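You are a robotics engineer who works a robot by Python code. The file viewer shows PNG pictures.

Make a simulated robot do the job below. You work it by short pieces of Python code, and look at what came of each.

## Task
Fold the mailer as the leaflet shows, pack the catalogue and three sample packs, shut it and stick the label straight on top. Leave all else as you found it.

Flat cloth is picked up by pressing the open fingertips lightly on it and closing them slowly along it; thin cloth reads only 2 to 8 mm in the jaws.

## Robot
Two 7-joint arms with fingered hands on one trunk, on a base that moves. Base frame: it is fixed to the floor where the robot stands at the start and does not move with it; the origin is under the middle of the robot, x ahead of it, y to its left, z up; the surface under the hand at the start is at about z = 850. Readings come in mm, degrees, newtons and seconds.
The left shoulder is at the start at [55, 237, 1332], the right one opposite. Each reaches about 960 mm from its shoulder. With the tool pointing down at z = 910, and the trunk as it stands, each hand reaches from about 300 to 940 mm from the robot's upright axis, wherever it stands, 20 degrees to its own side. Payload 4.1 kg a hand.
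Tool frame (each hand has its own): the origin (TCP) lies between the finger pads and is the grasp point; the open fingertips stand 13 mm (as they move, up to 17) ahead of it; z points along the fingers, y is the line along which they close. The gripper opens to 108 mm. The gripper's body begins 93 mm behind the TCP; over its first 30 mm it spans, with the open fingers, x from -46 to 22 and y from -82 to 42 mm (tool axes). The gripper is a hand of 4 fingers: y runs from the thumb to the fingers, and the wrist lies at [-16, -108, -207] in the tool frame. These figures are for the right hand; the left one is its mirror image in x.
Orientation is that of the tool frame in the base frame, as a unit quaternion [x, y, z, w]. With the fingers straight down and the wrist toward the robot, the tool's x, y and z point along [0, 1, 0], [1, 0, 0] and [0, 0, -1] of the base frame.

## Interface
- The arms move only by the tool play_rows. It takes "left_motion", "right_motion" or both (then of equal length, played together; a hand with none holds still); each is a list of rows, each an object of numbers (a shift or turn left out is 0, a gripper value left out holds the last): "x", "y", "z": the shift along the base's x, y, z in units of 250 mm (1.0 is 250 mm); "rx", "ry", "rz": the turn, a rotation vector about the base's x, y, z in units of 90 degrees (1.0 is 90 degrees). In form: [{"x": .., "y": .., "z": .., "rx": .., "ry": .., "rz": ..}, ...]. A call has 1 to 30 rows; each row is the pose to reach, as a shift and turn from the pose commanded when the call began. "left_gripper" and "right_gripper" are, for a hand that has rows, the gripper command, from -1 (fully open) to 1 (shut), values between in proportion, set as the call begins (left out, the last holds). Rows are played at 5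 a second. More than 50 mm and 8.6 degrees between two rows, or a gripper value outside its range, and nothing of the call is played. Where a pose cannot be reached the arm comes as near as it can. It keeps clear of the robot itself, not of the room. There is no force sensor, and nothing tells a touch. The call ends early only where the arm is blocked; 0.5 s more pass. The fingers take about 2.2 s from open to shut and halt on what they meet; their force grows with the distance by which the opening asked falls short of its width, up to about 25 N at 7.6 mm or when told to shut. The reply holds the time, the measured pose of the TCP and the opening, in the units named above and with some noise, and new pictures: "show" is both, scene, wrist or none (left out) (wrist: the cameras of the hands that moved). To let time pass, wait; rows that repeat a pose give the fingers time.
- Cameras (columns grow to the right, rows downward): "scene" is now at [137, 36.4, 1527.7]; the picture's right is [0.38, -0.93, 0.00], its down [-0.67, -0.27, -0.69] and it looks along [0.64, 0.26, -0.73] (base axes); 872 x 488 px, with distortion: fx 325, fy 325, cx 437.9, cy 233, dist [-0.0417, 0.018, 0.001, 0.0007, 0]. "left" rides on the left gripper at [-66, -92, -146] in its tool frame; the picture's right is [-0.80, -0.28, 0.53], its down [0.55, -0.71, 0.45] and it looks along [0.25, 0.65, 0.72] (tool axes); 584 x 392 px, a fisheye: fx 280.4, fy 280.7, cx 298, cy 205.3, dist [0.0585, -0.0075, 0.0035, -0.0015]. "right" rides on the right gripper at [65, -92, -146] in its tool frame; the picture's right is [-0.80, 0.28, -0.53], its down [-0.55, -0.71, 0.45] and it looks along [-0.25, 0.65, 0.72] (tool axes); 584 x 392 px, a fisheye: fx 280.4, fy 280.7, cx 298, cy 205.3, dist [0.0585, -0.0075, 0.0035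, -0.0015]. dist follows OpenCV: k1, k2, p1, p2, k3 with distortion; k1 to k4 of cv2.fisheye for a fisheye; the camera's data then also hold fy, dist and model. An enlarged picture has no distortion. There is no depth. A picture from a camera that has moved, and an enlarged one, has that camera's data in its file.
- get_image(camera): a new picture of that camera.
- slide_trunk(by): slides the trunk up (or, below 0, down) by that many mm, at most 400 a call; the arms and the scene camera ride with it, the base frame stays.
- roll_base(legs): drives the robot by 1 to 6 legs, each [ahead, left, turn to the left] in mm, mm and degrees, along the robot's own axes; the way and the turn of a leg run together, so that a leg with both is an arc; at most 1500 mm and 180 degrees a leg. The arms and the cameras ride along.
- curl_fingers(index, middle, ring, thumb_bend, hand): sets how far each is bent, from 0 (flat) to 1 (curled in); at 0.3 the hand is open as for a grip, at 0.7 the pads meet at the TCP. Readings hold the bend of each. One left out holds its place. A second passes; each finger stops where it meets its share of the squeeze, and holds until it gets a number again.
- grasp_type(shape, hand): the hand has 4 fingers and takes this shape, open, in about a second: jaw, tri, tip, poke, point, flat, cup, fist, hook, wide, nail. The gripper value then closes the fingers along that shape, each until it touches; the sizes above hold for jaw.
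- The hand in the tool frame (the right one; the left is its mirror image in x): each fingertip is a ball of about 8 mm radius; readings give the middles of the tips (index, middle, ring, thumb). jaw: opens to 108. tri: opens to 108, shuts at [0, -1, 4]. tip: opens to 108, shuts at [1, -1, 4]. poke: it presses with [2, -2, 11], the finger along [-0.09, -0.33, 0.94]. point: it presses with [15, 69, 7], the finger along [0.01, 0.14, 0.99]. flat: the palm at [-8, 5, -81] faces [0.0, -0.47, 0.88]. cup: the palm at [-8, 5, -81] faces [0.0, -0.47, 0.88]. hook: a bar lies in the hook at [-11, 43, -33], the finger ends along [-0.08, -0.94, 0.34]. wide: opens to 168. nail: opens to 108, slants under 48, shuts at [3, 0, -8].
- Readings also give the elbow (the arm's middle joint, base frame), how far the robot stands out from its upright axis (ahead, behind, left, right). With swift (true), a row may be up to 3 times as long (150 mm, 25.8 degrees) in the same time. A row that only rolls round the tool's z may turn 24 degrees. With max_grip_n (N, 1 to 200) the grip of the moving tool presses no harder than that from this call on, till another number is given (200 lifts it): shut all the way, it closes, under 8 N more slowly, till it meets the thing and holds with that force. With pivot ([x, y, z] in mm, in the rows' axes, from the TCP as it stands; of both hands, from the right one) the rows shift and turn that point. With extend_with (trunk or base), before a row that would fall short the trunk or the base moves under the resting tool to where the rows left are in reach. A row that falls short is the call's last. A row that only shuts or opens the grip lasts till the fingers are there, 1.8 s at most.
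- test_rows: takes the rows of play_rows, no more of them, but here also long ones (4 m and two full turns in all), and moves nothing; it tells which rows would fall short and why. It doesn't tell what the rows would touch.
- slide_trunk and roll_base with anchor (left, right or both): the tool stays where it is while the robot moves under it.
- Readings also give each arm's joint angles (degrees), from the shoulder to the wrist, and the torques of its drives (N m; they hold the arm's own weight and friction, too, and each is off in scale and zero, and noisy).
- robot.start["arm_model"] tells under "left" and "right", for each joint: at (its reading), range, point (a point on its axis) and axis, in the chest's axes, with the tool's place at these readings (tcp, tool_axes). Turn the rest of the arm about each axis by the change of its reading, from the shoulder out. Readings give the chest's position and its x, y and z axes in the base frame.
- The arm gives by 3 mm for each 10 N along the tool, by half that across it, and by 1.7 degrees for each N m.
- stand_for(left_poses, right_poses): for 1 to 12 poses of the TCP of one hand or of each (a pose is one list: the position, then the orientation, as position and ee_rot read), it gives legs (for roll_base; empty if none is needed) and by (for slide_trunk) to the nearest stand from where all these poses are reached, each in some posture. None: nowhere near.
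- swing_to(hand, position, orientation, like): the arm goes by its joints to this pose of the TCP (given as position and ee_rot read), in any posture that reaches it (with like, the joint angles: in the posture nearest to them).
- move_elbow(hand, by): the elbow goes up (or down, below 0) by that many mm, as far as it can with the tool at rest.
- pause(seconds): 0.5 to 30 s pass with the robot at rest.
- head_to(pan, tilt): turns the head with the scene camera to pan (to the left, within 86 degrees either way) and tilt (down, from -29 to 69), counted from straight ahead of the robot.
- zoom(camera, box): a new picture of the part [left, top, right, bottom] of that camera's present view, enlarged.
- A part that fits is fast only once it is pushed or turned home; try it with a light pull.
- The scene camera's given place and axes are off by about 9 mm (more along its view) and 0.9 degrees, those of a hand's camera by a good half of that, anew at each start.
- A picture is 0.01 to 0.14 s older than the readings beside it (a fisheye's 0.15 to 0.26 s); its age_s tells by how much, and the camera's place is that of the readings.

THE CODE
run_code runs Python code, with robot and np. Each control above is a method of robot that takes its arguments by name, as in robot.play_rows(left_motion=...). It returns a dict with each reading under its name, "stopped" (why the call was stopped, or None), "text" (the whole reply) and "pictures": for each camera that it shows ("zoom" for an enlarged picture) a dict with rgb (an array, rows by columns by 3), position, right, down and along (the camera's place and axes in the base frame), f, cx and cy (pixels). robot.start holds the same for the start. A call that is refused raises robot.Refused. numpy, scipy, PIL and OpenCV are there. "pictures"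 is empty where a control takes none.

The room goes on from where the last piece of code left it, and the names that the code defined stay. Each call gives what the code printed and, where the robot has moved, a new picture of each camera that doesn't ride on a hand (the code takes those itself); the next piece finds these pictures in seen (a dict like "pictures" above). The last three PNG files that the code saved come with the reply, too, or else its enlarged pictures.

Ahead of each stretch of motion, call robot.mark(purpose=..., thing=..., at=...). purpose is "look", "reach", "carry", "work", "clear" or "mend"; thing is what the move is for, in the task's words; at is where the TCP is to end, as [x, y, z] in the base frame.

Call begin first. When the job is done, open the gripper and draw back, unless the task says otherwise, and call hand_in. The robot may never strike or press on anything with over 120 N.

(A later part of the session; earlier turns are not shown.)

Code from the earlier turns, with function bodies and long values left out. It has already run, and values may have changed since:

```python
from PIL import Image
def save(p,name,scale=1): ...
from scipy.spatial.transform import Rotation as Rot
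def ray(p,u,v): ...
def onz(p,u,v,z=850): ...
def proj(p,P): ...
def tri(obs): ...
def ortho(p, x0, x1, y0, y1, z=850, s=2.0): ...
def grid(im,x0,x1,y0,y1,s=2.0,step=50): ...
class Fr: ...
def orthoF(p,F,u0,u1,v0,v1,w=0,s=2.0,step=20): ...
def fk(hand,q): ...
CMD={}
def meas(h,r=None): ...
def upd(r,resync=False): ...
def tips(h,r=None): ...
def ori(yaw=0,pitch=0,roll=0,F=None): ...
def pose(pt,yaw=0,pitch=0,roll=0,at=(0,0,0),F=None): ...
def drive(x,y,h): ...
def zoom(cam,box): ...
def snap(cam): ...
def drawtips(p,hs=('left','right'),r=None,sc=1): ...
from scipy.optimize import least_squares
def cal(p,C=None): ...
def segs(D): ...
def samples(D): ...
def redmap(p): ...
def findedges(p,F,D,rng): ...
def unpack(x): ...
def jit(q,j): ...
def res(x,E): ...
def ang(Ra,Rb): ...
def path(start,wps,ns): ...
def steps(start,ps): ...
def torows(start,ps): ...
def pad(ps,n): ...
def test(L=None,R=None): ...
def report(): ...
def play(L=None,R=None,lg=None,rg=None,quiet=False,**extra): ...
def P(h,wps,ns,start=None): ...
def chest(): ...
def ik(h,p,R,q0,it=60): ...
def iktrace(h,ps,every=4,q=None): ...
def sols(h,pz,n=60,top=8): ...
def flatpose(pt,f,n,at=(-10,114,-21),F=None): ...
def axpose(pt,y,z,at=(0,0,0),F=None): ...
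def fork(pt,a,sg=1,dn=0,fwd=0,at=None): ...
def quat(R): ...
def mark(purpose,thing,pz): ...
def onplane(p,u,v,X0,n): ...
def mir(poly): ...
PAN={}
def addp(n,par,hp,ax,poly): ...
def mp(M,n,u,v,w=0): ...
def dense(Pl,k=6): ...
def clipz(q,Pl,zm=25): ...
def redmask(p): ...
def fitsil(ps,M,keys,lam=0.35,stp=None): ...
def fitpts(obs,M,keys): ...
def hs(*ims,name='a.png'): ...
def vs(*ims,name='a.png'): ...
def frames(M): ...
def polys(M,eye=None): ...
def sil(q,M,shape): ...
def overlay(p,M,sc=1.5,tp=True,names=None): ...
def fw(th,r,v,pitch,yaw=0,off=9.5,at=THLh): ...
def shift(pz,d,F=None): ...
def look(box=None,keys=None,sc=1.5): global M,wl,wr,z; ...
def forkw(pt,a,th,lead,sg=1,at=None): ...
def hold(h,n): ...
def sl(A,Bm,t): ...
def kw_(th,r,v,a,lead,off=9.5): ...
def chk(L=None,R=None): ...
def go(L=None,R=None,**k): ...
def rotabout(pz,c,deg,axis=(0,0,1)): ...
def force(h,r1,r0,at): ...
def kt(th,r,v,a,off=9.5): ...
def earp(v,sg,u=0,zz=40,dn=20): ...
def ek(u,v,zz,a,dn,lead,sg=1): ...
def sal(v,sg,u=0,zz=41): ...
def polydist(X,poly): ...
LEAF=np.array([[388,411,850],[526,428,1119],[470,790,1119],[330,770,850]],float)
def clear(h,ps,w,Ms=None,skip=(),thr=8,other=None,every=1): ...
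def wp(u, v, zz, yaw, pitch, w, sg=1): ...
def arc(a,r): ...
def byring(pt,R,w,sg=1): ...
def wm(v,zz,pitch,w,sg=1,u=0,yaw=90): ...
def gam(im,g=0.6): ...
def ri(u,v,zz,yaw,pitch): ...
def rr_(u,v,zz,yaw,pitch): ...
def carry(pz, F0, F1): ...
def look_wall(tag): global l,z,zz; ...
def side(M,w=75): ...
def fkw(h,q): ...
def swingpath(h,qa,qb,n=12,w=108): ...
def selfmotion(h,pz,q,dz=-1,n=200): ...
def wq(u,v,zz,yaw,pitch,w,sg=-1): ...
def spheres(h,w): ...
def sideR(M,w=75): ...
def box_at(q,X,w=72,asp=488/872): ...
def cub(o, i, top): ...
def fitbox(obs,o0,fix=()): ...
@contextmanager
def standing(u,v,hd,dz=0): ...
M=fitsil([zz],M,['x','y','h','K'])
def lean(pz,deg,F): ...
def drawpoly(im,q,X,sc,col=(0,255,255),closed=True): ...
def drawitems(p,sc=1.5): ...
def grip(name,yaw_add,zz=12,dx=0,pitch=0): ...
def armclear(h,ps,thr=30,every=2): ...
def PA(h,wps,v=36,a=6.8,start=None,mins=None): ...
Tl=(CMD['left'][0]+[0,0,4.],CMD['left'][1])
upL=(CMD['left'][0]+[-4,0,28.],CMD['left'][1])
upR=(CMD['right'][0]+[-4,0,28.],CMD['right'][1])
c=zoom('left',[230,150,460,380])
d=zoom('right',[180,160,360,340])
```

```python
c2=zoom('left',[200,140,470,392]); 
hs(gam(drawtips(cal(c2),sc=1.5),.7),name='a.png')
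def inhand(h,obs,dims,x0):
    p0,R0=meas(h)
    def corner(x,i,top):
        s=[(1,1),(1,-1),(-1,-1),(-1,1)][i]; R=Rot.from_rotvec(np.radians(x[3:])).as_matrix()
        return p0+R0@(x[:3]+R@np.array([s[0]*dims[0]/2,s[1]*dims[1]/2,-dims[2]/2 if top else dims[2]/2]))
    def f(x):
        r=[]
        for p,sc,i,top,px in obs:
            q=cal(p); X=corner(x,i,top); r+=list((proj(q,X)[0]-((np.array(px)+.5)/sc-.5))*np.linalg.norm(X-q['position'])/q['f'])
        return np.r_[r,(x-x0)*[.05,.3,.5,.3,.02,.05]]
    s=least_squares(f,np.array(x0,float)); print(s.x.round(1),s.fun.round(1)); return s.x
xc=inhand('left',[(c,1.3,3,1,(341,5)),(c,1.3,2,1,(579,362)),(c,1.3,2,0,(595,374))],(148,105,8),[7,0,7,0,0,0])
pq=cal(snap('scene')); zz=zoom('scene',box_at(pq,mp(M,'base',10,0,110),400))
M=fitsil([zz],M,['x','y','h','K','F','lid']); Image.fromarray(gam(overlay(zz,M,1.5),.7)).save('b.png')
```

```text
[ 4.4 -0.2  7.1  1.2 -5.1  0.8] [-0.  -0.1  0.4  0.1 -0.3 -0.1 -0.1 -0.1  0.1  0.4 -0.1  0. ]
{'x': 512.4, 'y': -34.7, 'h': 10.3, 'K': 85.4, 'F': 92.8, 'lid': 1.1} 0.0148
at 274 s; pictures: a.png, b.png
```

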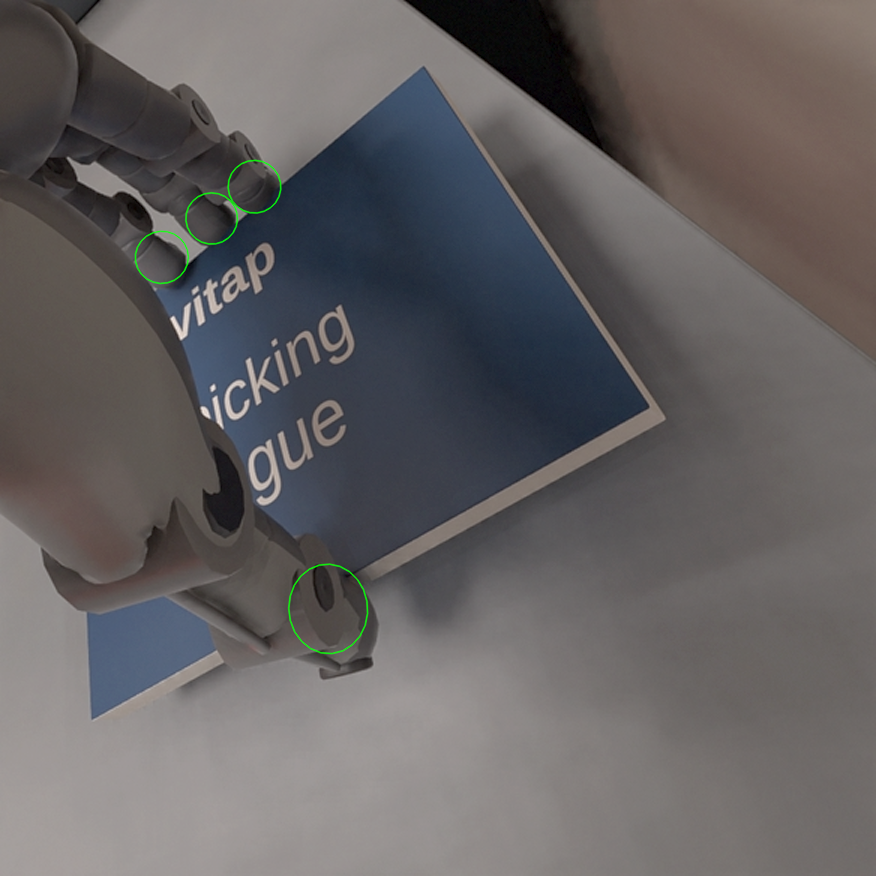

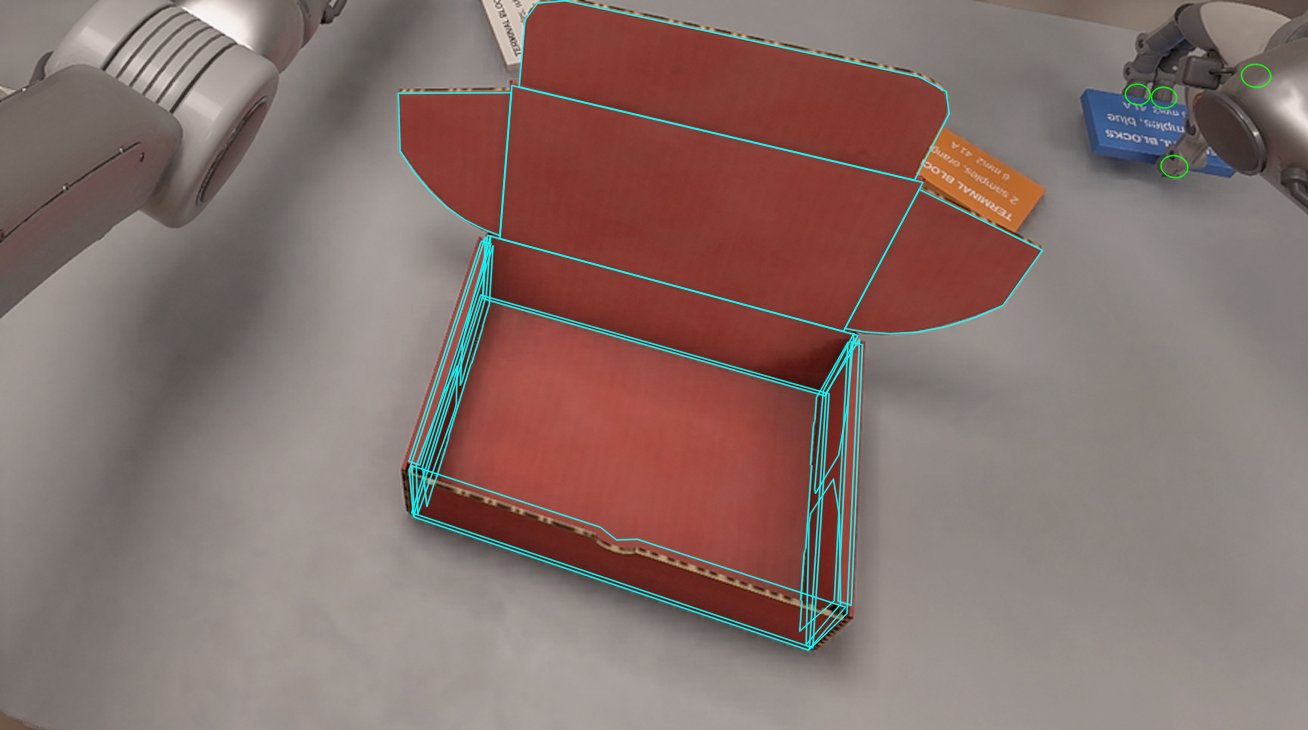

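```python
M['F']=87.5; B=Fr(M['x'],M['y'],M['h'],853)
LEAF=np.array([LEAF[0],LEAF[1],LEAF[1]+(LEAF[2]-LEAF[1])*1.17,LEAF[0]+(LEAF[3]-LEAF[0])*1.17])
def holdpose(pt,yaw,x,F=None):   # tool pose that puts the held thing's centre at pt, level
    p_,R_=pose(pt,yaw,0,F=F); R=R_@Rot.from_rotvec(np.radians(x[3:])).as_matrix().T; return (p_-R@x[:3],R)
Lw=[lean(pose((270,345,85),58,0),8,B),lean(pose((90,305,112),28,0),14,B),lean(pose((-28,190,120),8,0),13,B),lean(pose((-14,20,116),0,0),9,B),holdpose((0,0,72),0,xc)]
Lp=PA('left',Lw,v=33)
Rw=[pose((230,-345,85),22,0),pose((40,-310,112),55,0)]
Rp=PA('right',Rw,v=22,a=4)
def loadclear(h,ps,x,dims,thr=15):
    T=frames(M); Rr=Rot.from_rotvec(np.radians(x[3:])).as_matrix(); g=np.linspace(-.5,.5,9)
    E=np.array([(a*dims[0],b*dims[1],dims[2]/2) for a in g for b in g if max(abs(a),abs(b))==.5])@Rr.T+x[:3]; out=[]
    for i,(p,R) in enumerate(ps):
        X=p+E@R.T
        for n in('lid','tuck','fL','fR','K','F','sL','sR','iL','iR'):
            d=polydist((X-T[n][1])@T[n][0],PAN[n][3]).min()
            if d<thr: out.append(f'{i}:{n}{int(d)}')
    print('  load',h,' '.join(out))
clear('left',Lp,101,thr=14); armclear('left',Lp); loadclear('left',Lp,xc,(148,105,8)); iktrace('left',Lp,3)
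clear('right',Rp,52,thr=20); armclear('right',Rp); chk(Lp,Rp)
```

```text
left F 21:thT+14 22:thT+13
  arm left  [-16. -21. -46. 118. -50. -86.  23.] 0.0
  load left 19:sL13
2 [ 28.  12.  -5.  84. -23. -94.  74.] 0.0 elb [-97. 294. 156.] wr [216. 266. 273.]
5 [ 13.  13.  -9. 111. -21. -94.  61.] 0.0 elb [-194.  317.  115.] wr [ 90. 261. 285.]
8 [ -2.  17. -14. 130. -19. -89.  53.] 0.0 elb [-297.  348.  103.] wr [-27. 270. 288.]
11 [-14.  18. -24. 143. -23. -86.  46.] 0.0 elb [-381.  359.  111.] wr [-121.  249.  292.]
14 [-28.  -8. -31. 144. -33. -76.  15.] 0.101 elb [-468.  182.  124.] wr [-173.  182.  281.]
17 [-30. -16. -44. 139. -46. -74.  14.] 0.0 elb [-469.  118.  142.] wr [-176.  105.  301.]
20 [-24. -19. -49. 129. -50. -78.  19.] 0.0 elb [-435.  100.  137.] wr [-153.   36.  303.]
22 [-16. -21. -46. 118. -50. -86.  23.] 0.0 elb [-392.   89.  130.] wr [-113.   -9.  284.]
  arm right  [ 18.  78. -41. 133.  69. -43.  -5.] 0.0
left 23 [38.2  7.3]
right 23 [26.3  4.5]
left hand would fall short: row 13, 14, 15, 16, 17 (row 13: joint 4 at its end (1 is at the shoulder); short by 26.0 mm and 3.0 degrees; another posture of the arm reaches the last pose; with extend_with the robot looks for a place from which the rows are in reach)
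at 274 s; pictures: scene
```

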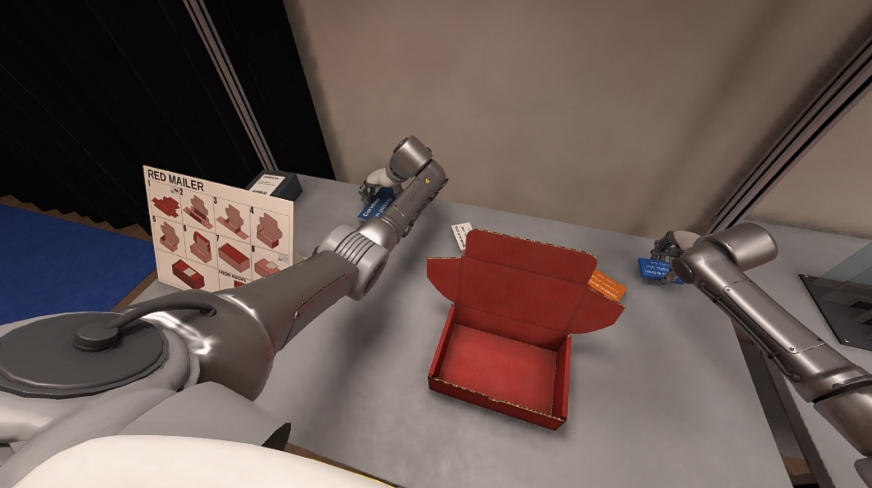

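```python
Lw=[lean(pose((270,345,66),60,0),8,B),lean(pose((95,305,66),38,0),8,B),lean(pose((-6,215,104),24,0),3,B),lean(pose((-10,100,114),10,0),3,B),lean(pose((-5,12,108),1,0),2,B),holdpose((0,0,66),0,xc)]
Lp=PA('left',Lw,v=33)
Rw=[pose((230,-345,80),22,0),pose((70,-320,95),50,0)]
Rp=PA('right',Rw,v=22,a=4)
clear('left',Lp,101,thr=14); armclear('left',Lp); loadclear('left',Lp,xc,(148,105,8)); iktrace('left',Lp,2)
clear('right',Rp,52,thr=20); armclear('right',Rp); chk(Lp,Rp)
```

```text
left fL 7:cam+13 8:cam+10
   left F 22:thT+14 23:thT+12
   left K 23:idxT+14
  arm left  [   3.   -1.  -57.  121.  -35. -104.   46.] 0.0
  load left 20:sL14
1 [ 34.  13.  -4.  69. -22. -92.  81.] 0.0 elb [-62. 289. 182.] wr [266. 276. 253.]
3 [ 22.  12.  -7.  92. -23. -93.  72.] 0.0 elb [-135.  296.  135.] wr [174. 259. 261.]
5 [ 13.  12. -10. 106. -23. -93.  65.] 0.0 elb [-194.  307.  113.] wr [103. 255. 260.]
7 [  3.  13. -13. 118. -22. -93.  60.] 0.0 elb [-257.  319.  100.] wr [ 32. 256. 259.]
9 [ -4.  14. -17. 127. -23. -91.  57.] 0.0 elb [-313.  328.   98.] wr [-28. 251. 258.]
11 [ -9.  13. -22. 135. -25. -95.  53.] 0.0 elb [-347.  326.   98.] wr [-76. 233. 273.]
13 [ -11.   11.  -29.  141.  -29. -101.   48.] 0.0 elb [-362.  309.   96.] wr [-115.  204.  297.]
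15 [  -9.    8.  -37.  142.  -33. -104.   45.] 0.0 elb [-352.  286.   92.] wr [-127.  166.  309.]
17 [  -6.    6.  -45.  140.  -35. -106.   43.] 0.0 elb [-332.  263.   89.] wr [-130.  120.  314.]
19 [  -2.    2.  -51.  135.  -36. -107.   43.] 0.0 elb [-312.  235.   89.] wr [-128.   70.  315.]
21 [   1.   -1.  -55.  129.  -34. -106.   43.] 0.0 elb [-292.  212.   91.] wr [-121.   26.  311.]
23 [   3.   -1.  -57.  121.  -35. -104.   46.] 0.0 elb [-284.  210.   92.] wr [-113.   -9.  278.]
  arm right  [ 19.  75. -42. 127.  66. -44.  -2.] 0.0
left 24 [36.4  6.8]
right 24 [24.6  4.2]
every row is in reach
at 274 s; pictures: scene
```

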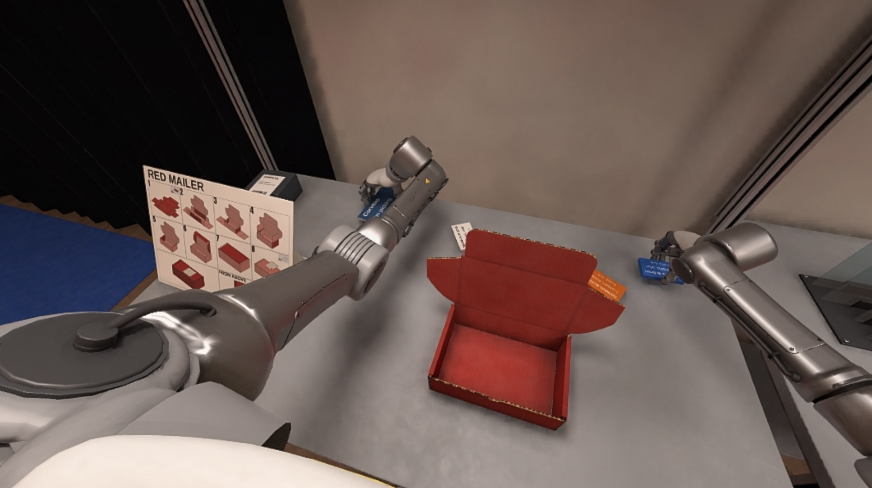

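```python
Lw=[lean(pose((270,350,66),60,0),8,B),lean(pose((92,322,66),38,0),8,B),lean(pose((-4,218,104),24,0),3,B),lean(pose((-8,100,114),10,0),3,B),lean(pose((-4,12,108),1,0),2,B),holdpose((0,0,66),0,xc)]
Lp=PA('left',Lw,v=33)
Rp=P('right',Rw,[len(Lp)//2,len(Lp)-len(Lp)//2])
clear('left',Lp[:14],101,thr=28); armclear('left',Lp)
mark('carry','catalogue',holdpose((0,0,5),0,xc))
r1=go(Lp,Rp)
l=snap('left'); zz=zoom('scene',box_at(cal(snap('scene')),mp(M,'base',10,0,60),300))
def drawheld(im,p,h,x,dims,sc):
    p0,R0=meas(h); R=Rot.from_rotvec(np.radians(x[3:])).as_matrix()
    return drawpoly(im,cal(p),[p0+R0@(x[:3]+R@np.array([a*dims[0]/2,b*dims[1]/2,-dims[2]/2])) for a,b in((1,1),(1,-1),(-1,-1),(-1,1))],sc,(255,255,0))
hs(gam(drawheld(overlay(l,M,1.5),l,'left',xc,(148,105,8),1.5),.7),gam(drawheld(overlay(zz,M,1),zz,'left',xc,(148,105,8),1),.7),name='a.png')
```

```text
left fL 7:cam+23 8:cam+22
  arm left  [   3.   -1.  -57.  121.  -35. -104.   46.] 0.0
left 24 [35.7  6.8]
right 24 [16.6  2.9]
every row is in reach
t 279.6
left tcpB [ 0.2 -5.3 71.4] errB [ 0.1 -0.2 -1.3] ang 0.1 w 98.8 q [3.1, -0.8, -57.4, 120.8, -34.8, -104.7, 46.9] elbB [-282.  216.   92.]
   tipsB [[58.2, -12.8, 66.6], [59.1, 5.4, 70.0], [53.2, 21.7, 74.1], [-56.2, 1.1, 68.3]] bend [0.32, 0.33, 0.37, 0.35]
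right tcpB [  70.  -321.3   96.2] errB [ 0.  -1.3  1.2] ang 0.2 w 48.5 q [19.5, 75.2, -42.6, 127.2, 66.3, -43.1, -1.9] elbB [-270. -597.  374.]
   tipsB [[82.3, -291.2, 91.8], [96.9, -303.1, 92.3], [87.4, -342.5, 167.9], [49.5, -349.8, 93.7]] bend [0.53, 0.53, 1.0, 0.53]
at 280 s; pictures: scene, a.png
```

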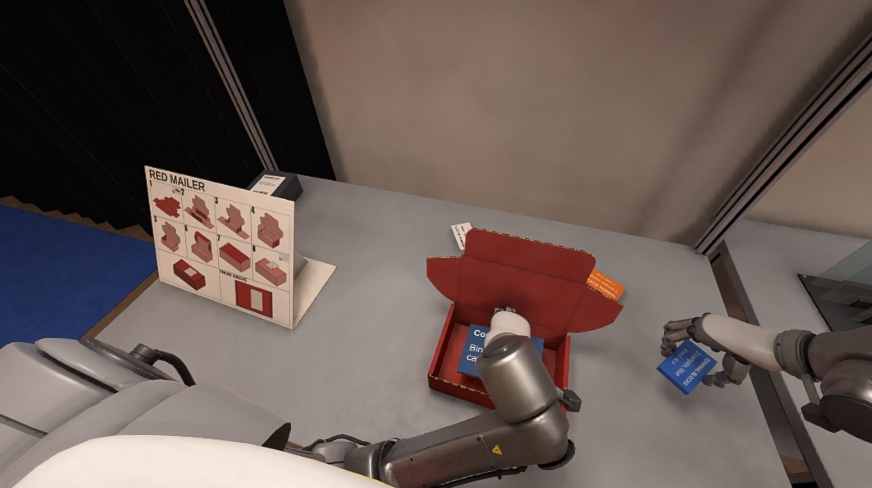

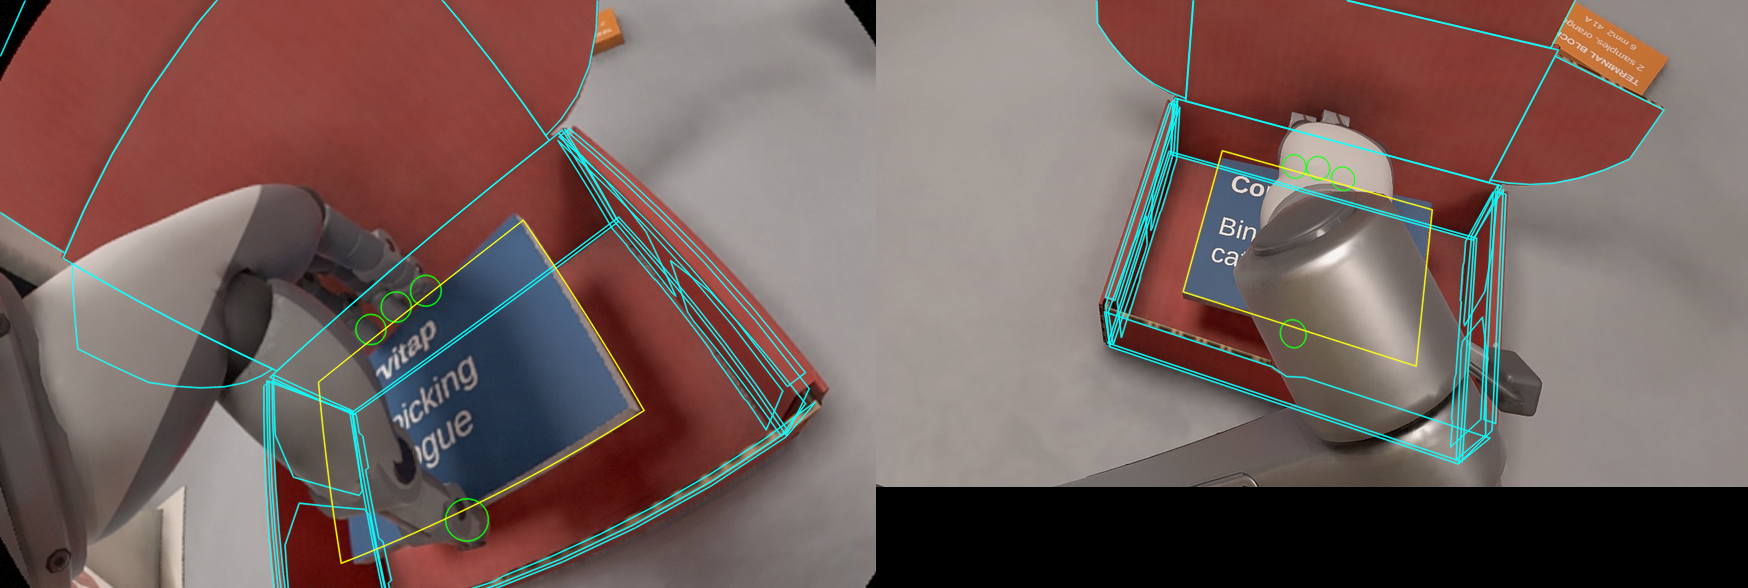

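```python
T=holdpose((-0.5,0,6.5),0,xc)
mark('carry','catalogue',T)
r1=go(P('left',[holdpose((-0.5,0,22),0,xc),T],[2,2]),None)
mark('clear','catalogue',T)
r1=go(hold('left',2),None,lg=1-2*112/168,max_grip_n=200)
l=snap('left'); hs(gam(overlay(l,M,1.5),.7),name='a.png')
Lw=[pose((-2,-2,70),0,0),pose((-6,25,110),0,0),lean(pose((-2,130,112),4,0),2,B),lean(pose((10,240,100),4,0),0,B),pose((130,315,85),-14,0),pose((290,215,72),-48,0),grip('white',-90,36,6,0.5)]
Lp=PA('left',Lw,mins=[2,1,1,1,1,1,2])
xb=np.array([-1,0,6.9,0,0,0])
Rw=[pose((5,-215,112),70,0),pose((0,-80,110),87,0),holdpose((0,-58,60),90,xb),holdpose((0,-58,14),90,xb)]
Rp=hold('right',4)+PA('right',Rw,v=30,mins=[1,1,2,3])
clear('left',Lp,[112]*6+[100,90,80]+[76]*30,thr=12,other=(pad(Rp,len(Lp)),50)); armclear('left',Lp); iktrace('left',Lp,3)
clear('right',Rp,52,thr=12); armclear('right',Rp); loadclear('right',Rp,xb,(95,55,11)); chk(Lp,Rp)
```

```text
left 4 [22.1  0. ]
every row is in reach
t 280.9
left tcpB [-0.4 -6.5 17.9] errB [-0.  -1.5  4.7] ang 0.8 w 97.5 q [0.3, 2.7, -58.3, 114.6, -34.8, -95.4, 53.1] elbB [-304.  238.   90.]
   tipsB [[53.1, -12.0, 14.2], [57.9, 3.7, 15.9], [50.9, 21.0, 20.6], [-52.0, -1.0, 13.5]] bend [0.35, 0.33, 0.37, 0.35]
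right tcpB [  69.1 -321.6   95.4] errB [-0.9 -1.6  0.4] ang 0.2 w 48.5 q [19.6, 75.2, -42.7, 127.1, 66.4, -43.1, -2.0] elbB [-270. -597.  374.]
   tipsB [[81.4, -291.4, 91.0], [95.9, -303.3, 91.5], [86.4, -342.7, 167.1], [48.5, -350.0, 92.9]] bend [0.53, 0.53, 1.0, 0.53]
left 2 [0. 0.]
every row is in reach
t 282.8
left tcpB [ 2.  -6.1 15.5] errB [ 2.4 -1.1  2.3] ang 0.6 w 112.2 q [0.3, 2.7, -58.3, 114.3, -34.7, -95.3, 53.0] elbB [-304.  238.   90.]
   tipsB [[68.1, -14.2, 14.8], [65.8, 5.2, 15.3], [65.6, 23.4, 20.2], [-61.2, 1.0, 13.2]] bend [0.28, 0.29, 0.29, 0.33]
right tcpB [  70.3 -322.    95.9] errB [ 0.3 -2.   0.9] ang 0.2 w 48.5 q [19.5, 75.2, -42.6, 127.2, 66.4, -43.1, -1.9] elbB [-270. -597.  374.]
   tipsB [[82.6, -291.8, 91.5], [97.2, -303.7, 92.0], [87.6, -343.2, 167.6], [49.9, -351.1, 93.6]] bend [0.53, 0.53, 1.0, 0.53]
   left F 0:thT+4 1:thT+4
   left K 0:idxT+7 1:midT+10
   left lid 1:rngT+11
  arm left  [ 37.  22. -18.  75.  53. -71. -33.] 0.0
2 [   2.   -0.  -54.  128.  -31. -105.   44.] 0.0 elb [-290.  215.   93.] wr [-112.   24.  302.]
5 [  -2.    6.  -47.  138.  -28. -106.   40.] 0.0 elb [-308.  262.   91.] wr [-118.  102.  316.]
8 [-10.   7. -24. 144. -16. -99.  24.] 0.0 elb [-356.  279.   93.] wr [-107.  215.  310.]
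11 [ -6.  18.  -6. 138.   9. -93.  17.] 0.0 elb [-325.  360.  108.] wr [-48. 316. 299.]
14 [  6.  26.  -3. 122.  29. -85.   4.] 0.0 elb [-239.  405.  135.] wr [ 61. 358. 289.]
17 [ 20.  28.  -9. 105.  41. -80. -10.] 0.0 elb [-146.  399.  167.] wr [169. 334. 285.]
20 [ 32.  25. -15.  86.  50. -76. -25.] 0.0 elb [-74. 363. 199.] wr [254. 289. 268.]
22 [ 37.  22. -18.  75.  53. -71. -33.] 0.0 elb [-46. 331. 212.] wr [287. 256. 239.]
   right sR 14:thT+10 15:thI+9 16:thI+9 17:thM+7 18:thM+5
   right iR 14:thT+10 15:thI+9 16:thI+6 17:thM+6 18:thM+4
   right eFR 16:thI+11 17:thI+10 18:thI+10
   right eKR 16:thI+9 17:thI+8 18:thI+8
   right oR 17:thM+12 18:thM+10
   right table 18:idxT+12
   right base 18:idxT+9
  arm right 16:lid+25 16:tuck+29 16:fR+22 18:lid+24 18:fR+20 [ 33.  43. -66. 125.  57. -58. -17.] 0.0
  load right 
left 23 [41.8  6.2]
right 23 [30.9  4.6]
every row is in reach
at 283 s; pictures: scene, a.png
```

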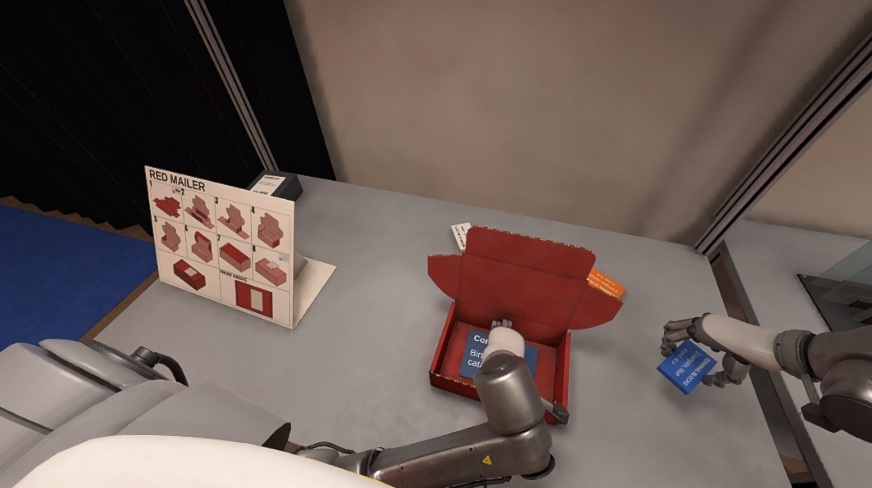

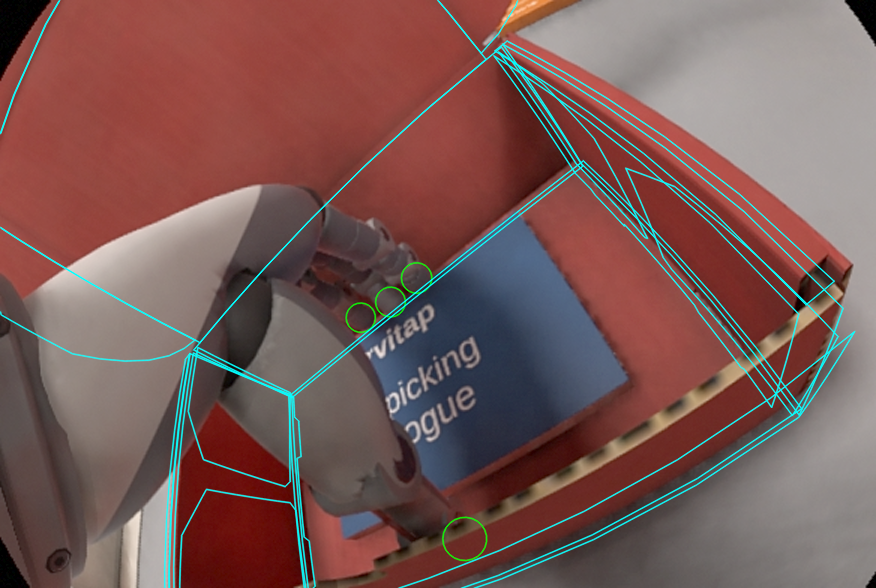

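```python
zz=zoom('scene',box_at(cal(snap('scene')),mp(M,'base',10,0,110),400))
M=fitsil([zz,snap('right')],M,['x','y','h','K']); B=Fr(M['x'],M['y'],M['h'],853); print(B.inv(CMD['left'][0]))
q=cal(l); print([B.inv(onz(q,x/1.5,y/1.5,861)).round(0) for x,y in((524,214),(627,378),(343,535))])
c0=B.inv(CMD['left'][0])
Lw=[pose((c0[0],-4,70),0,0),pose((-6,25,110),0,0),lean(pose((-2,130,110),6,0),1,B),pose((12,240,94),6,0),pose((130,315,82),-14,0),pose((290,215,70),-48,0),grip('white',-90,36,6,0.5)]
Lp=PA('left',Lw,mins=[2,1,1,1,1,1,2])
Rw=[pose((0,-215,112),70,0),pose((0,-80,110),87,0),holdpose((0,-57,60),90,xb),holdpose((0,-57,14.5),90,xb)]
Rp=hold('right',4)+PA('right',Rw,v=30,mins=[1,1,2,3])
clear('left',Lp,112,thr=8,other=(pad(Rp,len(Lp)),50)); armclear('left',Lp)
mark('carry','blue sample pack; left hand reaches for the white one',Rp[-1])
r1=go(Lp,Rp)
l=snap('left'); r_=snap('right')
hs(gam(drawitems(l),.7),gam(overlay(r_,M,1.5),.7),name='a.png')
for h in('left','right'): print(h,(tips(h)-[0,0,850]).round(1).tolist())
```

```text
{'x': 517.1, 'y': -34.5, 'h': 10.6, 'K': 84.9} 0.2115
[-5.03416843 -4.45815592 13.21044147]
[array([ 57., -78.,   8.]), array([-41., -76.,   8.]), array([-41.,  72.,   8.])]
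   left F 0:thT+0 1:thT+1
  arm left  [ 39.  28. -28.  76.  60. -65. -28.] 0.0
left 23 [41.   6.4]
right 23 [36.3  5.9]
every row is in reach
t 288.6
left tcpB [329.9 153.4  34. ] errB [2.1 0.6 1. ] ang 0.1 w 112.8 q [38.4, 28.1, -27.6, 77.6, 58.5, -65.9, -27.7] elbB [-42. 368. 228.]
   tipsB [[355.7, 94.8, 33.0], [371.4, 103.3, 30.2], [388.1, 113.9, 34.8], [303.4, 211.2, 32.5]] bend [0.3, 0.29, 0.29, 0.35]
right tcpB [ -1.9 -57.4  21.5] errB [-0.9 -0.4  0.1] ang 0.3 w 48.4 q [33.4, 43.8, -65.6, 126.0, 57.0, -57.6, -16.6] elbB [-156. -467.  243.]
   tipsB [[-11.3, -27.2, 17.5], [7.0, -26.1, 17.7], [24.4, -62.5, 93.4], [1.1, -92.8, 19.2]] bend [0.53, 0.53, 1.0, 0.53]
left [[849.3, 124.0, 36.0], [863.2, 135.2, 33.2], [877.7, 148.7, 37.8], [776.6, 228.8, 35.5]]
right [[510.9, -63.3, 20.5], [528.7, -58.8, 20.7], [552.5, -91.4, 96.4], [535.2, -125.5, 22.2]]
at 289 s; pictures: scene, a.png
```

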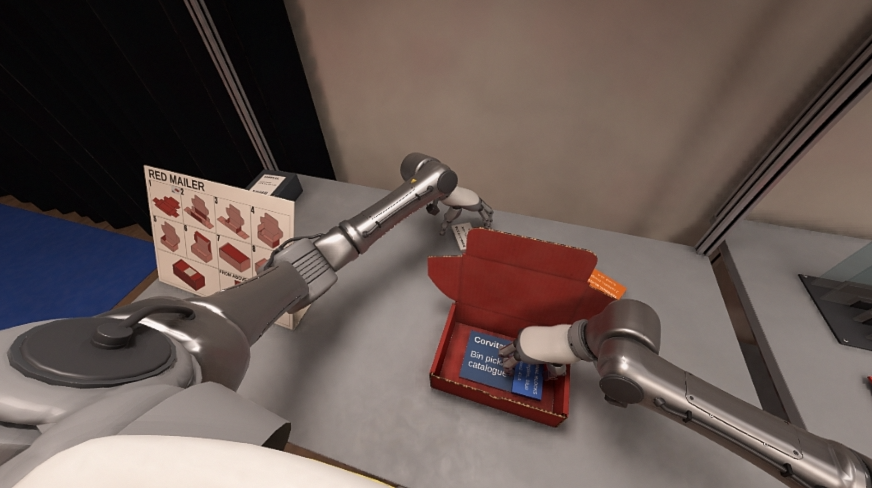

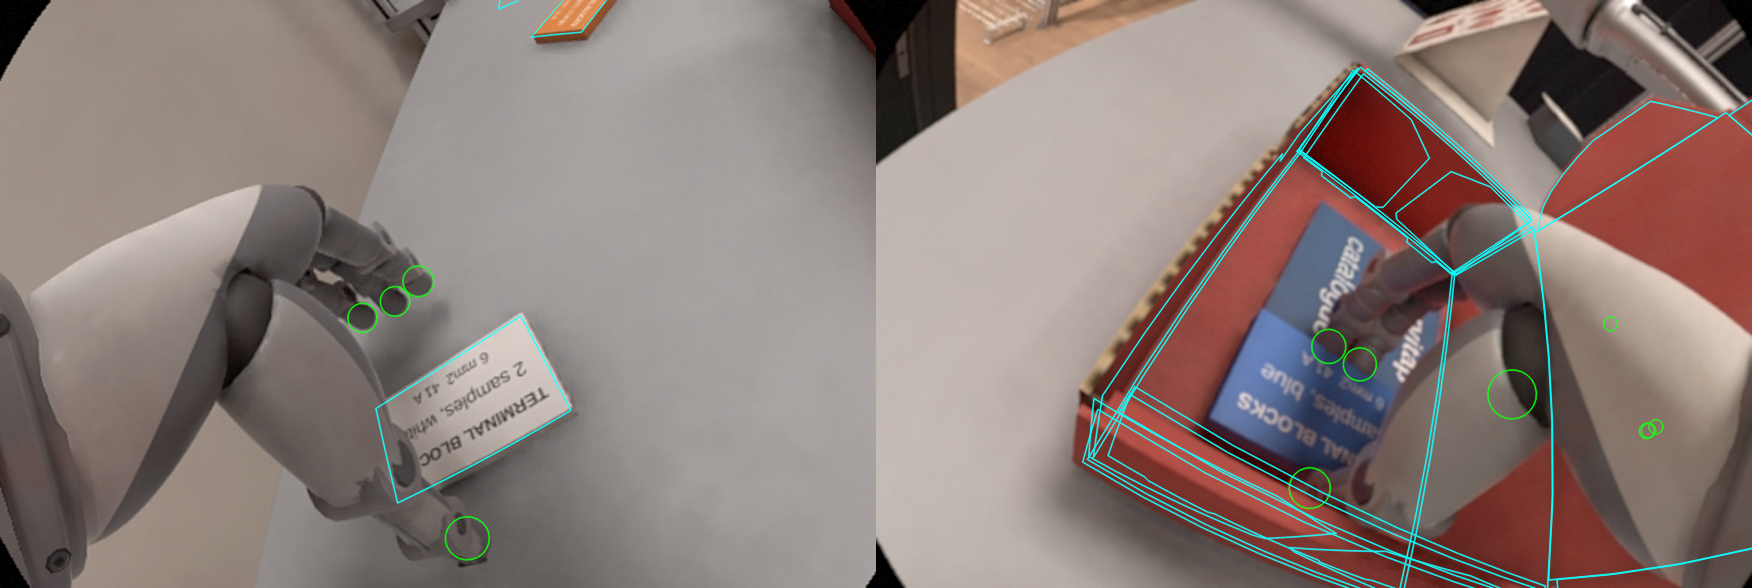

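```python
Tl=grip('white',-90,11.5,6,0.8); Tr=holdpose((0,-57,13),90,xb)
mark('reach','white sample pack; right hand lets go of the blue one',Tl)
r1=go(P('left',[Tl],[4]),[Tr]*4,lg=1-2*68/168,rg=1-2*60/108)
print((tips('left')-[0,0,850]).round(1).tolist())
Rw=[pose((0,-55,80),90,0),pose((-2,-80,112),88,0),pose((0,-215,108),76,0),pose((110,-325,88),66,0),pose((235,-262,70),62,0),grip('orange',0,38,-3,0.8)]
Rp=PA('right',Rw,mins=[2,1,1,1,1,2])
clear('right',Rp[2:],90,thr=15); armclear('right',Rp); iktrace('right',Rp,3)
```

```text
left 4 [7.6 0.1]
right 4 [1.5 0. ]
every row is in reach
t 289.9
left tcpB [329.4 153.6   9.7] errB [1.6 0.9 1.2] ang 0.3 w 65.3 q [37.8, 27.0, -28.3, 74.4, 58.3, -63.4, -30.0] elbB [-44. 361. 222.]
   tipsB [[344.0, 116.6, 5.1], [358.2, 124.6, 6.2], [375.1, 132.9, 9.8], [311.5, 190.1, 5.9]] bend [0.46, 0.46, 0.45, 0.46]
right tcpB [ -1.6 -57.5  21.4] errB [-0.6 -0.5  1.5] ang 0.4 w 61.9 q [33.5, 43.8, -65.6, 125.8, 57.2, -57.5, -16.8] elbB [-152. -469.  246.]
   tipsB [[-12.0, -22.0, 16.3], [8.3, -19.6, 17.7], [24.6, -62.5, 93.4], [2.2, -98.7, 18.6]] bend [0.49, 0.48, 1.0, 0.46]
[[833.8, 143.3, 8.1], [846.3, 153.7, 9.2], [861.4, 165.0, 12.8], [788.4, 209.6, 8.9]]
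  arm right 0:lid+26 0:fR+23 [ 48.  42. -55.  82.  82. -51. -30.] 0.0
2 [ 39.  50. -59. 136.  65. -62. -10.] 0.0 elb [-141. -496.  290.] wr [  10. -189.  319.]
5 [ 30.  66. -52. 138.  70. -54. -14.] 0.0 elb [-220. -565.  340.] wr [  -9. -295.  316.]
8 [ 27.  74. -48. 130.  80. -47. -22.] 0.0 elb [-250. -589.  381.] wr [  11. -377.  309.]
11 [ 33.  71. -48. 113.  90. -49. -33.] 0.0 elb [-220. -577.  374.] wr [  81. -431.  295.]
14 [ 43.  57. -51.  97.  86. -53. -30.] 0.0 elb [-139. -523.  339.] wr [ 173. -389.  283.]
17 [ 48.  42. -55.  82.  82. -51. -30.] 0.0 elb [ -77. -447.  305.] wr [ 233. -314.  240.]
at 290 s; pictures: scene
```

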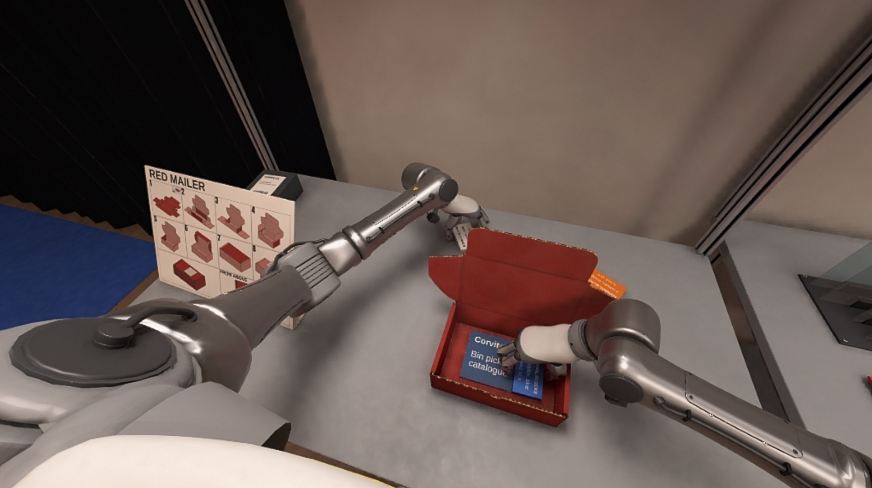

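```python
Rp1=P('right',[pose((0,-55,84),90,0),pose((-2,-72,110),88,0)],[3,1])
mark('reach','white sample pack',CMD['left'])
r1=go(hold('left',4),Rp1,lg=1,max_grip_n=12)
print((tips('left')-[0,0,850]).round(1).tolist())
xw=np.array([6,0,7.2,0,0,0])
Lw=[(CMD['left'][0]+[0,0,22.],CMD['left'][1]),pose((280,220,72),-46,0),pose((135,300,82),-24,0),pose((8,228,104),-40,0),pose((0,135,112),-72,0),pose((-4,66,104),-88,0),holdpose((2,58,50),-90,xw)]
Lp=PA('left',Lw,mins=[2,2,1,1,1,1,2])
Rw=[pose((0,-215,108),76,0),pose((110,-325,88),66,0),pose((235,-262,70),62,0),grip('orange',0,38,-3,0.8)]
Rp=PA('right',Rw,v=28,mins=[1,1,1,3])
clear('left',Lp[2:],52,thr=22); armclear('left',Lp); loadclear('left',Lp,xw,(95,55,11)); iktrace('left',Lp,3); chk(Lp,Rp)
l=snap('left'); hs(gam(drawitems(l),.7),name='a.png')
```

```text
left 4 [0. 0.]
right 4 [31.1  2. ]
every row is in reach
t 291.2
left tcpB [328.9 153.6   9.8] errB [1.1 0.9 1.3] ang 0.3 w 50.9 q [37.8, 27.0, -28.3, 74.6, 58.4, -63.4, -29.9] elbB [-47. 362. 219.]
   tipsB [[339.4, 121.7, 6.0], [353.9, 129.6, 5.9], [370.3, 138.0, 9.2], [313.9, 183.7, 6.7]] bend [0.51, 0.51, 0.5, 0.51]
right tcpB [ -5.  -71.9 111.4] errB [-3.   0.1  1.4] ang 0.4 w 61.7 q [38.3, 49.6, -59.8, 136.7, 62.7, -62.6, -8.2] elbB [-142. -491.  289.]
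   tipsB [[-14.2, -34.1, 107.1], [6.1, -34.3, 107.8], [21.5, -80.6, 172.1], [-3.1, -110.6, 109.2]] bend [0.48, 0.48, 0.96, 0.46]
[[828.4, 147.4, 9.0], [841.2, 157.8, 8.9], [855.8, 169.2, 12.2], [791.9, 203.7, 9.7]]
   left fL 13:rngP+20
   left sL 15:idxT+22 18:thT+20 19:thT+19 20:thT+10 21:thI+8
   left oL 18:thT+21 20:thT+15 21:thI+13
   left iL 18:thT+21 19:thT+19 20:thT+9 21:thI+6
   left eFL 20:thT+19 21:thT+14
   left eKL 20:thT+19 21:thI+14
  arm left 23:fL+27 [   2.   -4.  -16.  130.   34. -114.  -50.] 0.0
  load left 
2 [ 37.  30. -26.  81.  58. -67. -25.] 0.0 elb [-52. 378. 226.] wr [272. 267. 251.]
5 [ 24.  37. -20. 102.  49. -71.  -5.] 0.0 elb [-125.  443.  205.] wr [186. 323. 282.]
8 [  8.  40. -14. 120.  39. -74.   9.] 0.0 elb [-224.  481.  184.] wr [ 78. 357. 286.]
11 [ -5.  42. -13. 138.  36. -77.  12.] 0.0 elb [-308.  500.  185.] wr [-25. 348. 300.]
14 [  -1.   -7.    5.  144.   23. -115.  -34.] 0.015 elb [-301.  206.   92.] wr [-57. 297. 311.]
17 [   1.    3.   -5.  143.   37. -115.  -31.] 0.0 elb [-284.  262.   92.] wr [-29. 260. 318.]
20 [   6.    4.  -16.  138.   43. -115.  -34.] 0.0 elb [-251.  261.   96.] wr [  2. 192. 315.]
23 [   2.   -4.  -16.  130.   34. -114.  -50.] 0.0 elb [-281.  208.   94.] wr [ 12. 166. 264.]
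left 24 [45.2  6.9]
right 24 [33.9  2.8]
every row is in reach
at 291 s; pictures: scene, a.png
```

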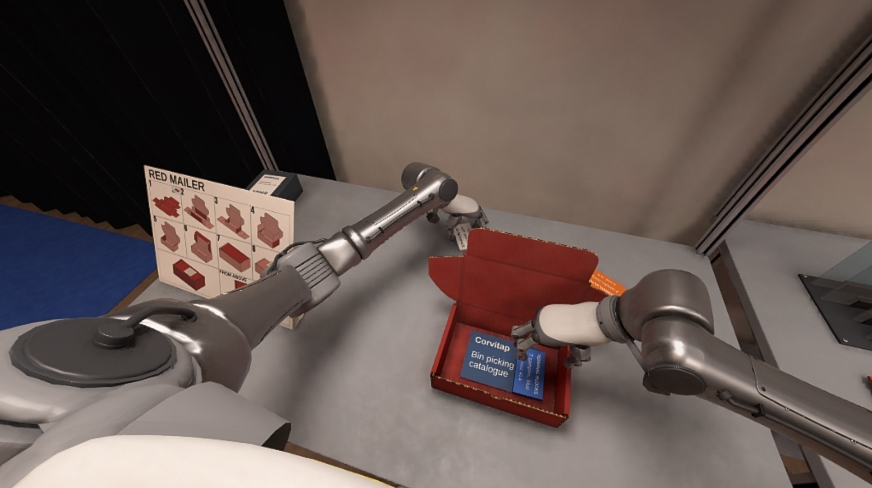

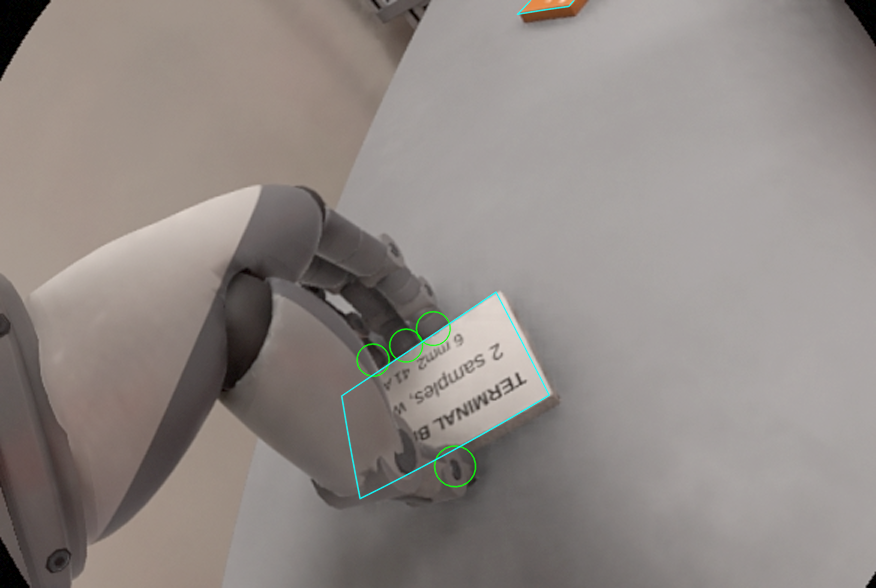

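```python
Lw=[(CMD['left'][0]+[0,0,22.],CMD['left'][1]),pose((280,220,72),-46,0),pose((135,292,82),-34,3),pose((16,228,106),-66,11),pose((0,135,114),-84,11),pose((-4,66,106),-89,4),holdpose((2,58,50),-90,xw)]
Lp=PA('left',Lw,mins=[2,2,1,1,1,1,2])
clear('left',Lp[2:19],52,thr=25); armclear('left',Lp); loadclear('left',Lp,xw,(95,55,11)); iktrace('left',Lp,2); chk(Lp,Rp)
```

```text
left fL 13:rngP+25
   left oL 16:thT+21
   left sL 16:thT+20
   left iL 16:thT+23
  arm left 6:leaflet+29 21:fL+27 [ 16.  36. -43. 133.  53. -77. -19.] 0.0
  load left 
1 [ 38.  28. -28.  76.  59. -65. -29.] 0.0 elb [-42. 363. 228.] wr [283. 256. 236.]
3 [ 32.  33. -24.  89.  54. -69. -17.] 0.0 elb [-74. 405. 219.] wr [245. 290. 269.]
5 [ 24.  37. -20. 102.  50. -71.  -7.] 0.0 elb [-126.  445.  205.] wr [186. 325. 281.]
7 [ 13.  41. -16. 115.  47. -71.  -2.] 0.0 elb [-192.  479.  194.] wr [115. 356. 282.]
9 [  2.  42. -11. 125.  43. -70.   3.] 0.0 elb [-259.  495.  187.] wr [ 45. 372. 283.]
11 [ -6.  46.  -9. 133.  52. -66.  -6.] 0.0 elb [-306.  522.  206.] wr [ -1. 387. 286.]
13 [ -9.  50.  -9. 139.  63. -62. -17.] 0.0 elb [-326.  540.  225.] wr [-30. 379. 288.]
15 [ -4.  51. -14. 140.  69. -64. -24.] 0.0 elb [-293.  539.  226.] wr [-18. 345. 292.]
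17 [  6.  47. -24. 140.  70. -69. -25.] 0.0 elb [-238.  513.  209.] wr [  1. 282. 296.]
19 [ 17.  39. -37. 138.  59. -78. -16.] 0.0 elb [-172.  454.  185.] wr [ 10. 189. 305.]
21 [ 16.  36. -43. 133.  53. -77. -19.] 0.0 elb [-175.  438.  173.] wr [ 12. 166. 264.]
left 22 [41.   7.5]
right 22 [33.9  2.8]
every row is in reach
at 291 s; pictures: scene
```

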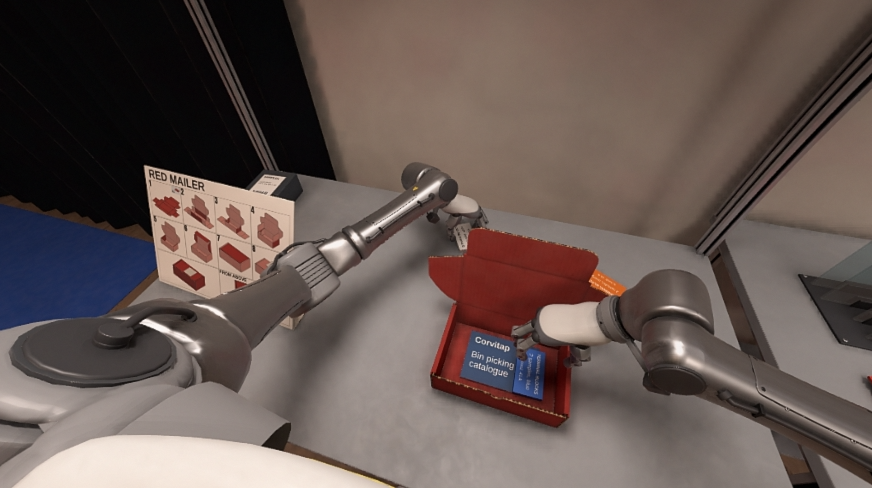

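```python
Lw=[(CMD['left'][0]+[0,0,22.],CMD['left'][1]),pose((275,205,72),-45,0),pose((135,268,84),-33,2),pose((14,222,107),-64,11),pose((0,135,114),-84,11),pose((-4,66,106),-89,4),holdpose((2,58,45),-90,xw)]
Lp=PA('left',Lw,mins=[2,2,1,1,1,1,3])
clear('left',Lp[2:16],52,thr=25); armclear('left',Lp,thr=45,every=1); loadclear('left',Lp,xw,(95,55,11))
mark('carry','white sample pack; right hand reaches for the orange one',holdpose((2,58,14),-90,xw))
r1=go(Lp,Rp,rg=-1)
l=snap('left'); r_=snap('right')
hs(gam(drawheld(overlay(l,M,1.5),l,'left',xw,(95,55,11),1.5),.7),gam(drawitems(r_),.7),name='a.png')
print((tips('right')-[0,0,850]).round(1).tolist())
```

```text
arm left 19:tuck+44 20:lid+39 20:tuck+38 20:fL+38 21:lid+33 21:tuck+34 21:fL+29 22:lid+30 22:tuck+33 22:fL+27 [ 16.  36. -44. 132.  53. -76. -19.] 0.0
  load left 
left 23 [41.3  7.4]
right 23 [33.9  2.8]
every row is in reach
t 297.1
left tcpB [-5.  61.2 53.4] errB [-1.   3.2  1.2] ang 0.2 w 50.0 q [14.9, 35.0, -42.3, 133.3, 52.0, -78.3, -19.5] elbB [-186.  437.  166.]
   tipsB [[-12.8, 28.5, 49.4], [4.8, 27.3, 49.4], [22.1, 26.3, 52.6], [-2.1, 94.7, 50.5]] bend [0.51, 0.51, 0.5, 0.53]
right tcpB [ 269.3 -211.    32.6] errB [-2.4 -2.5 -2.4] ang 0.2 w 105.6 q [47.2, 43.1, -54.4, 83.4, 81.0, -50.4, -30.1] elbB [ -80. -449.  303.]
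   tipsB [[289.3, -153.7, 29.3], [307.4, -161.2, 29.3], [288.4, -230.8, 92.0], [246.1, -268.0, 30.3]] bend [0.3, 0.3, 0.95, 0.3]
[[829.7, -132.5, 32.3], [848.9, -136.5, 32.3], [842.9, -208.5, 95.0], [808.2, -252.8, 33.3]]
at 297 s; pictures: scene, a.png
```

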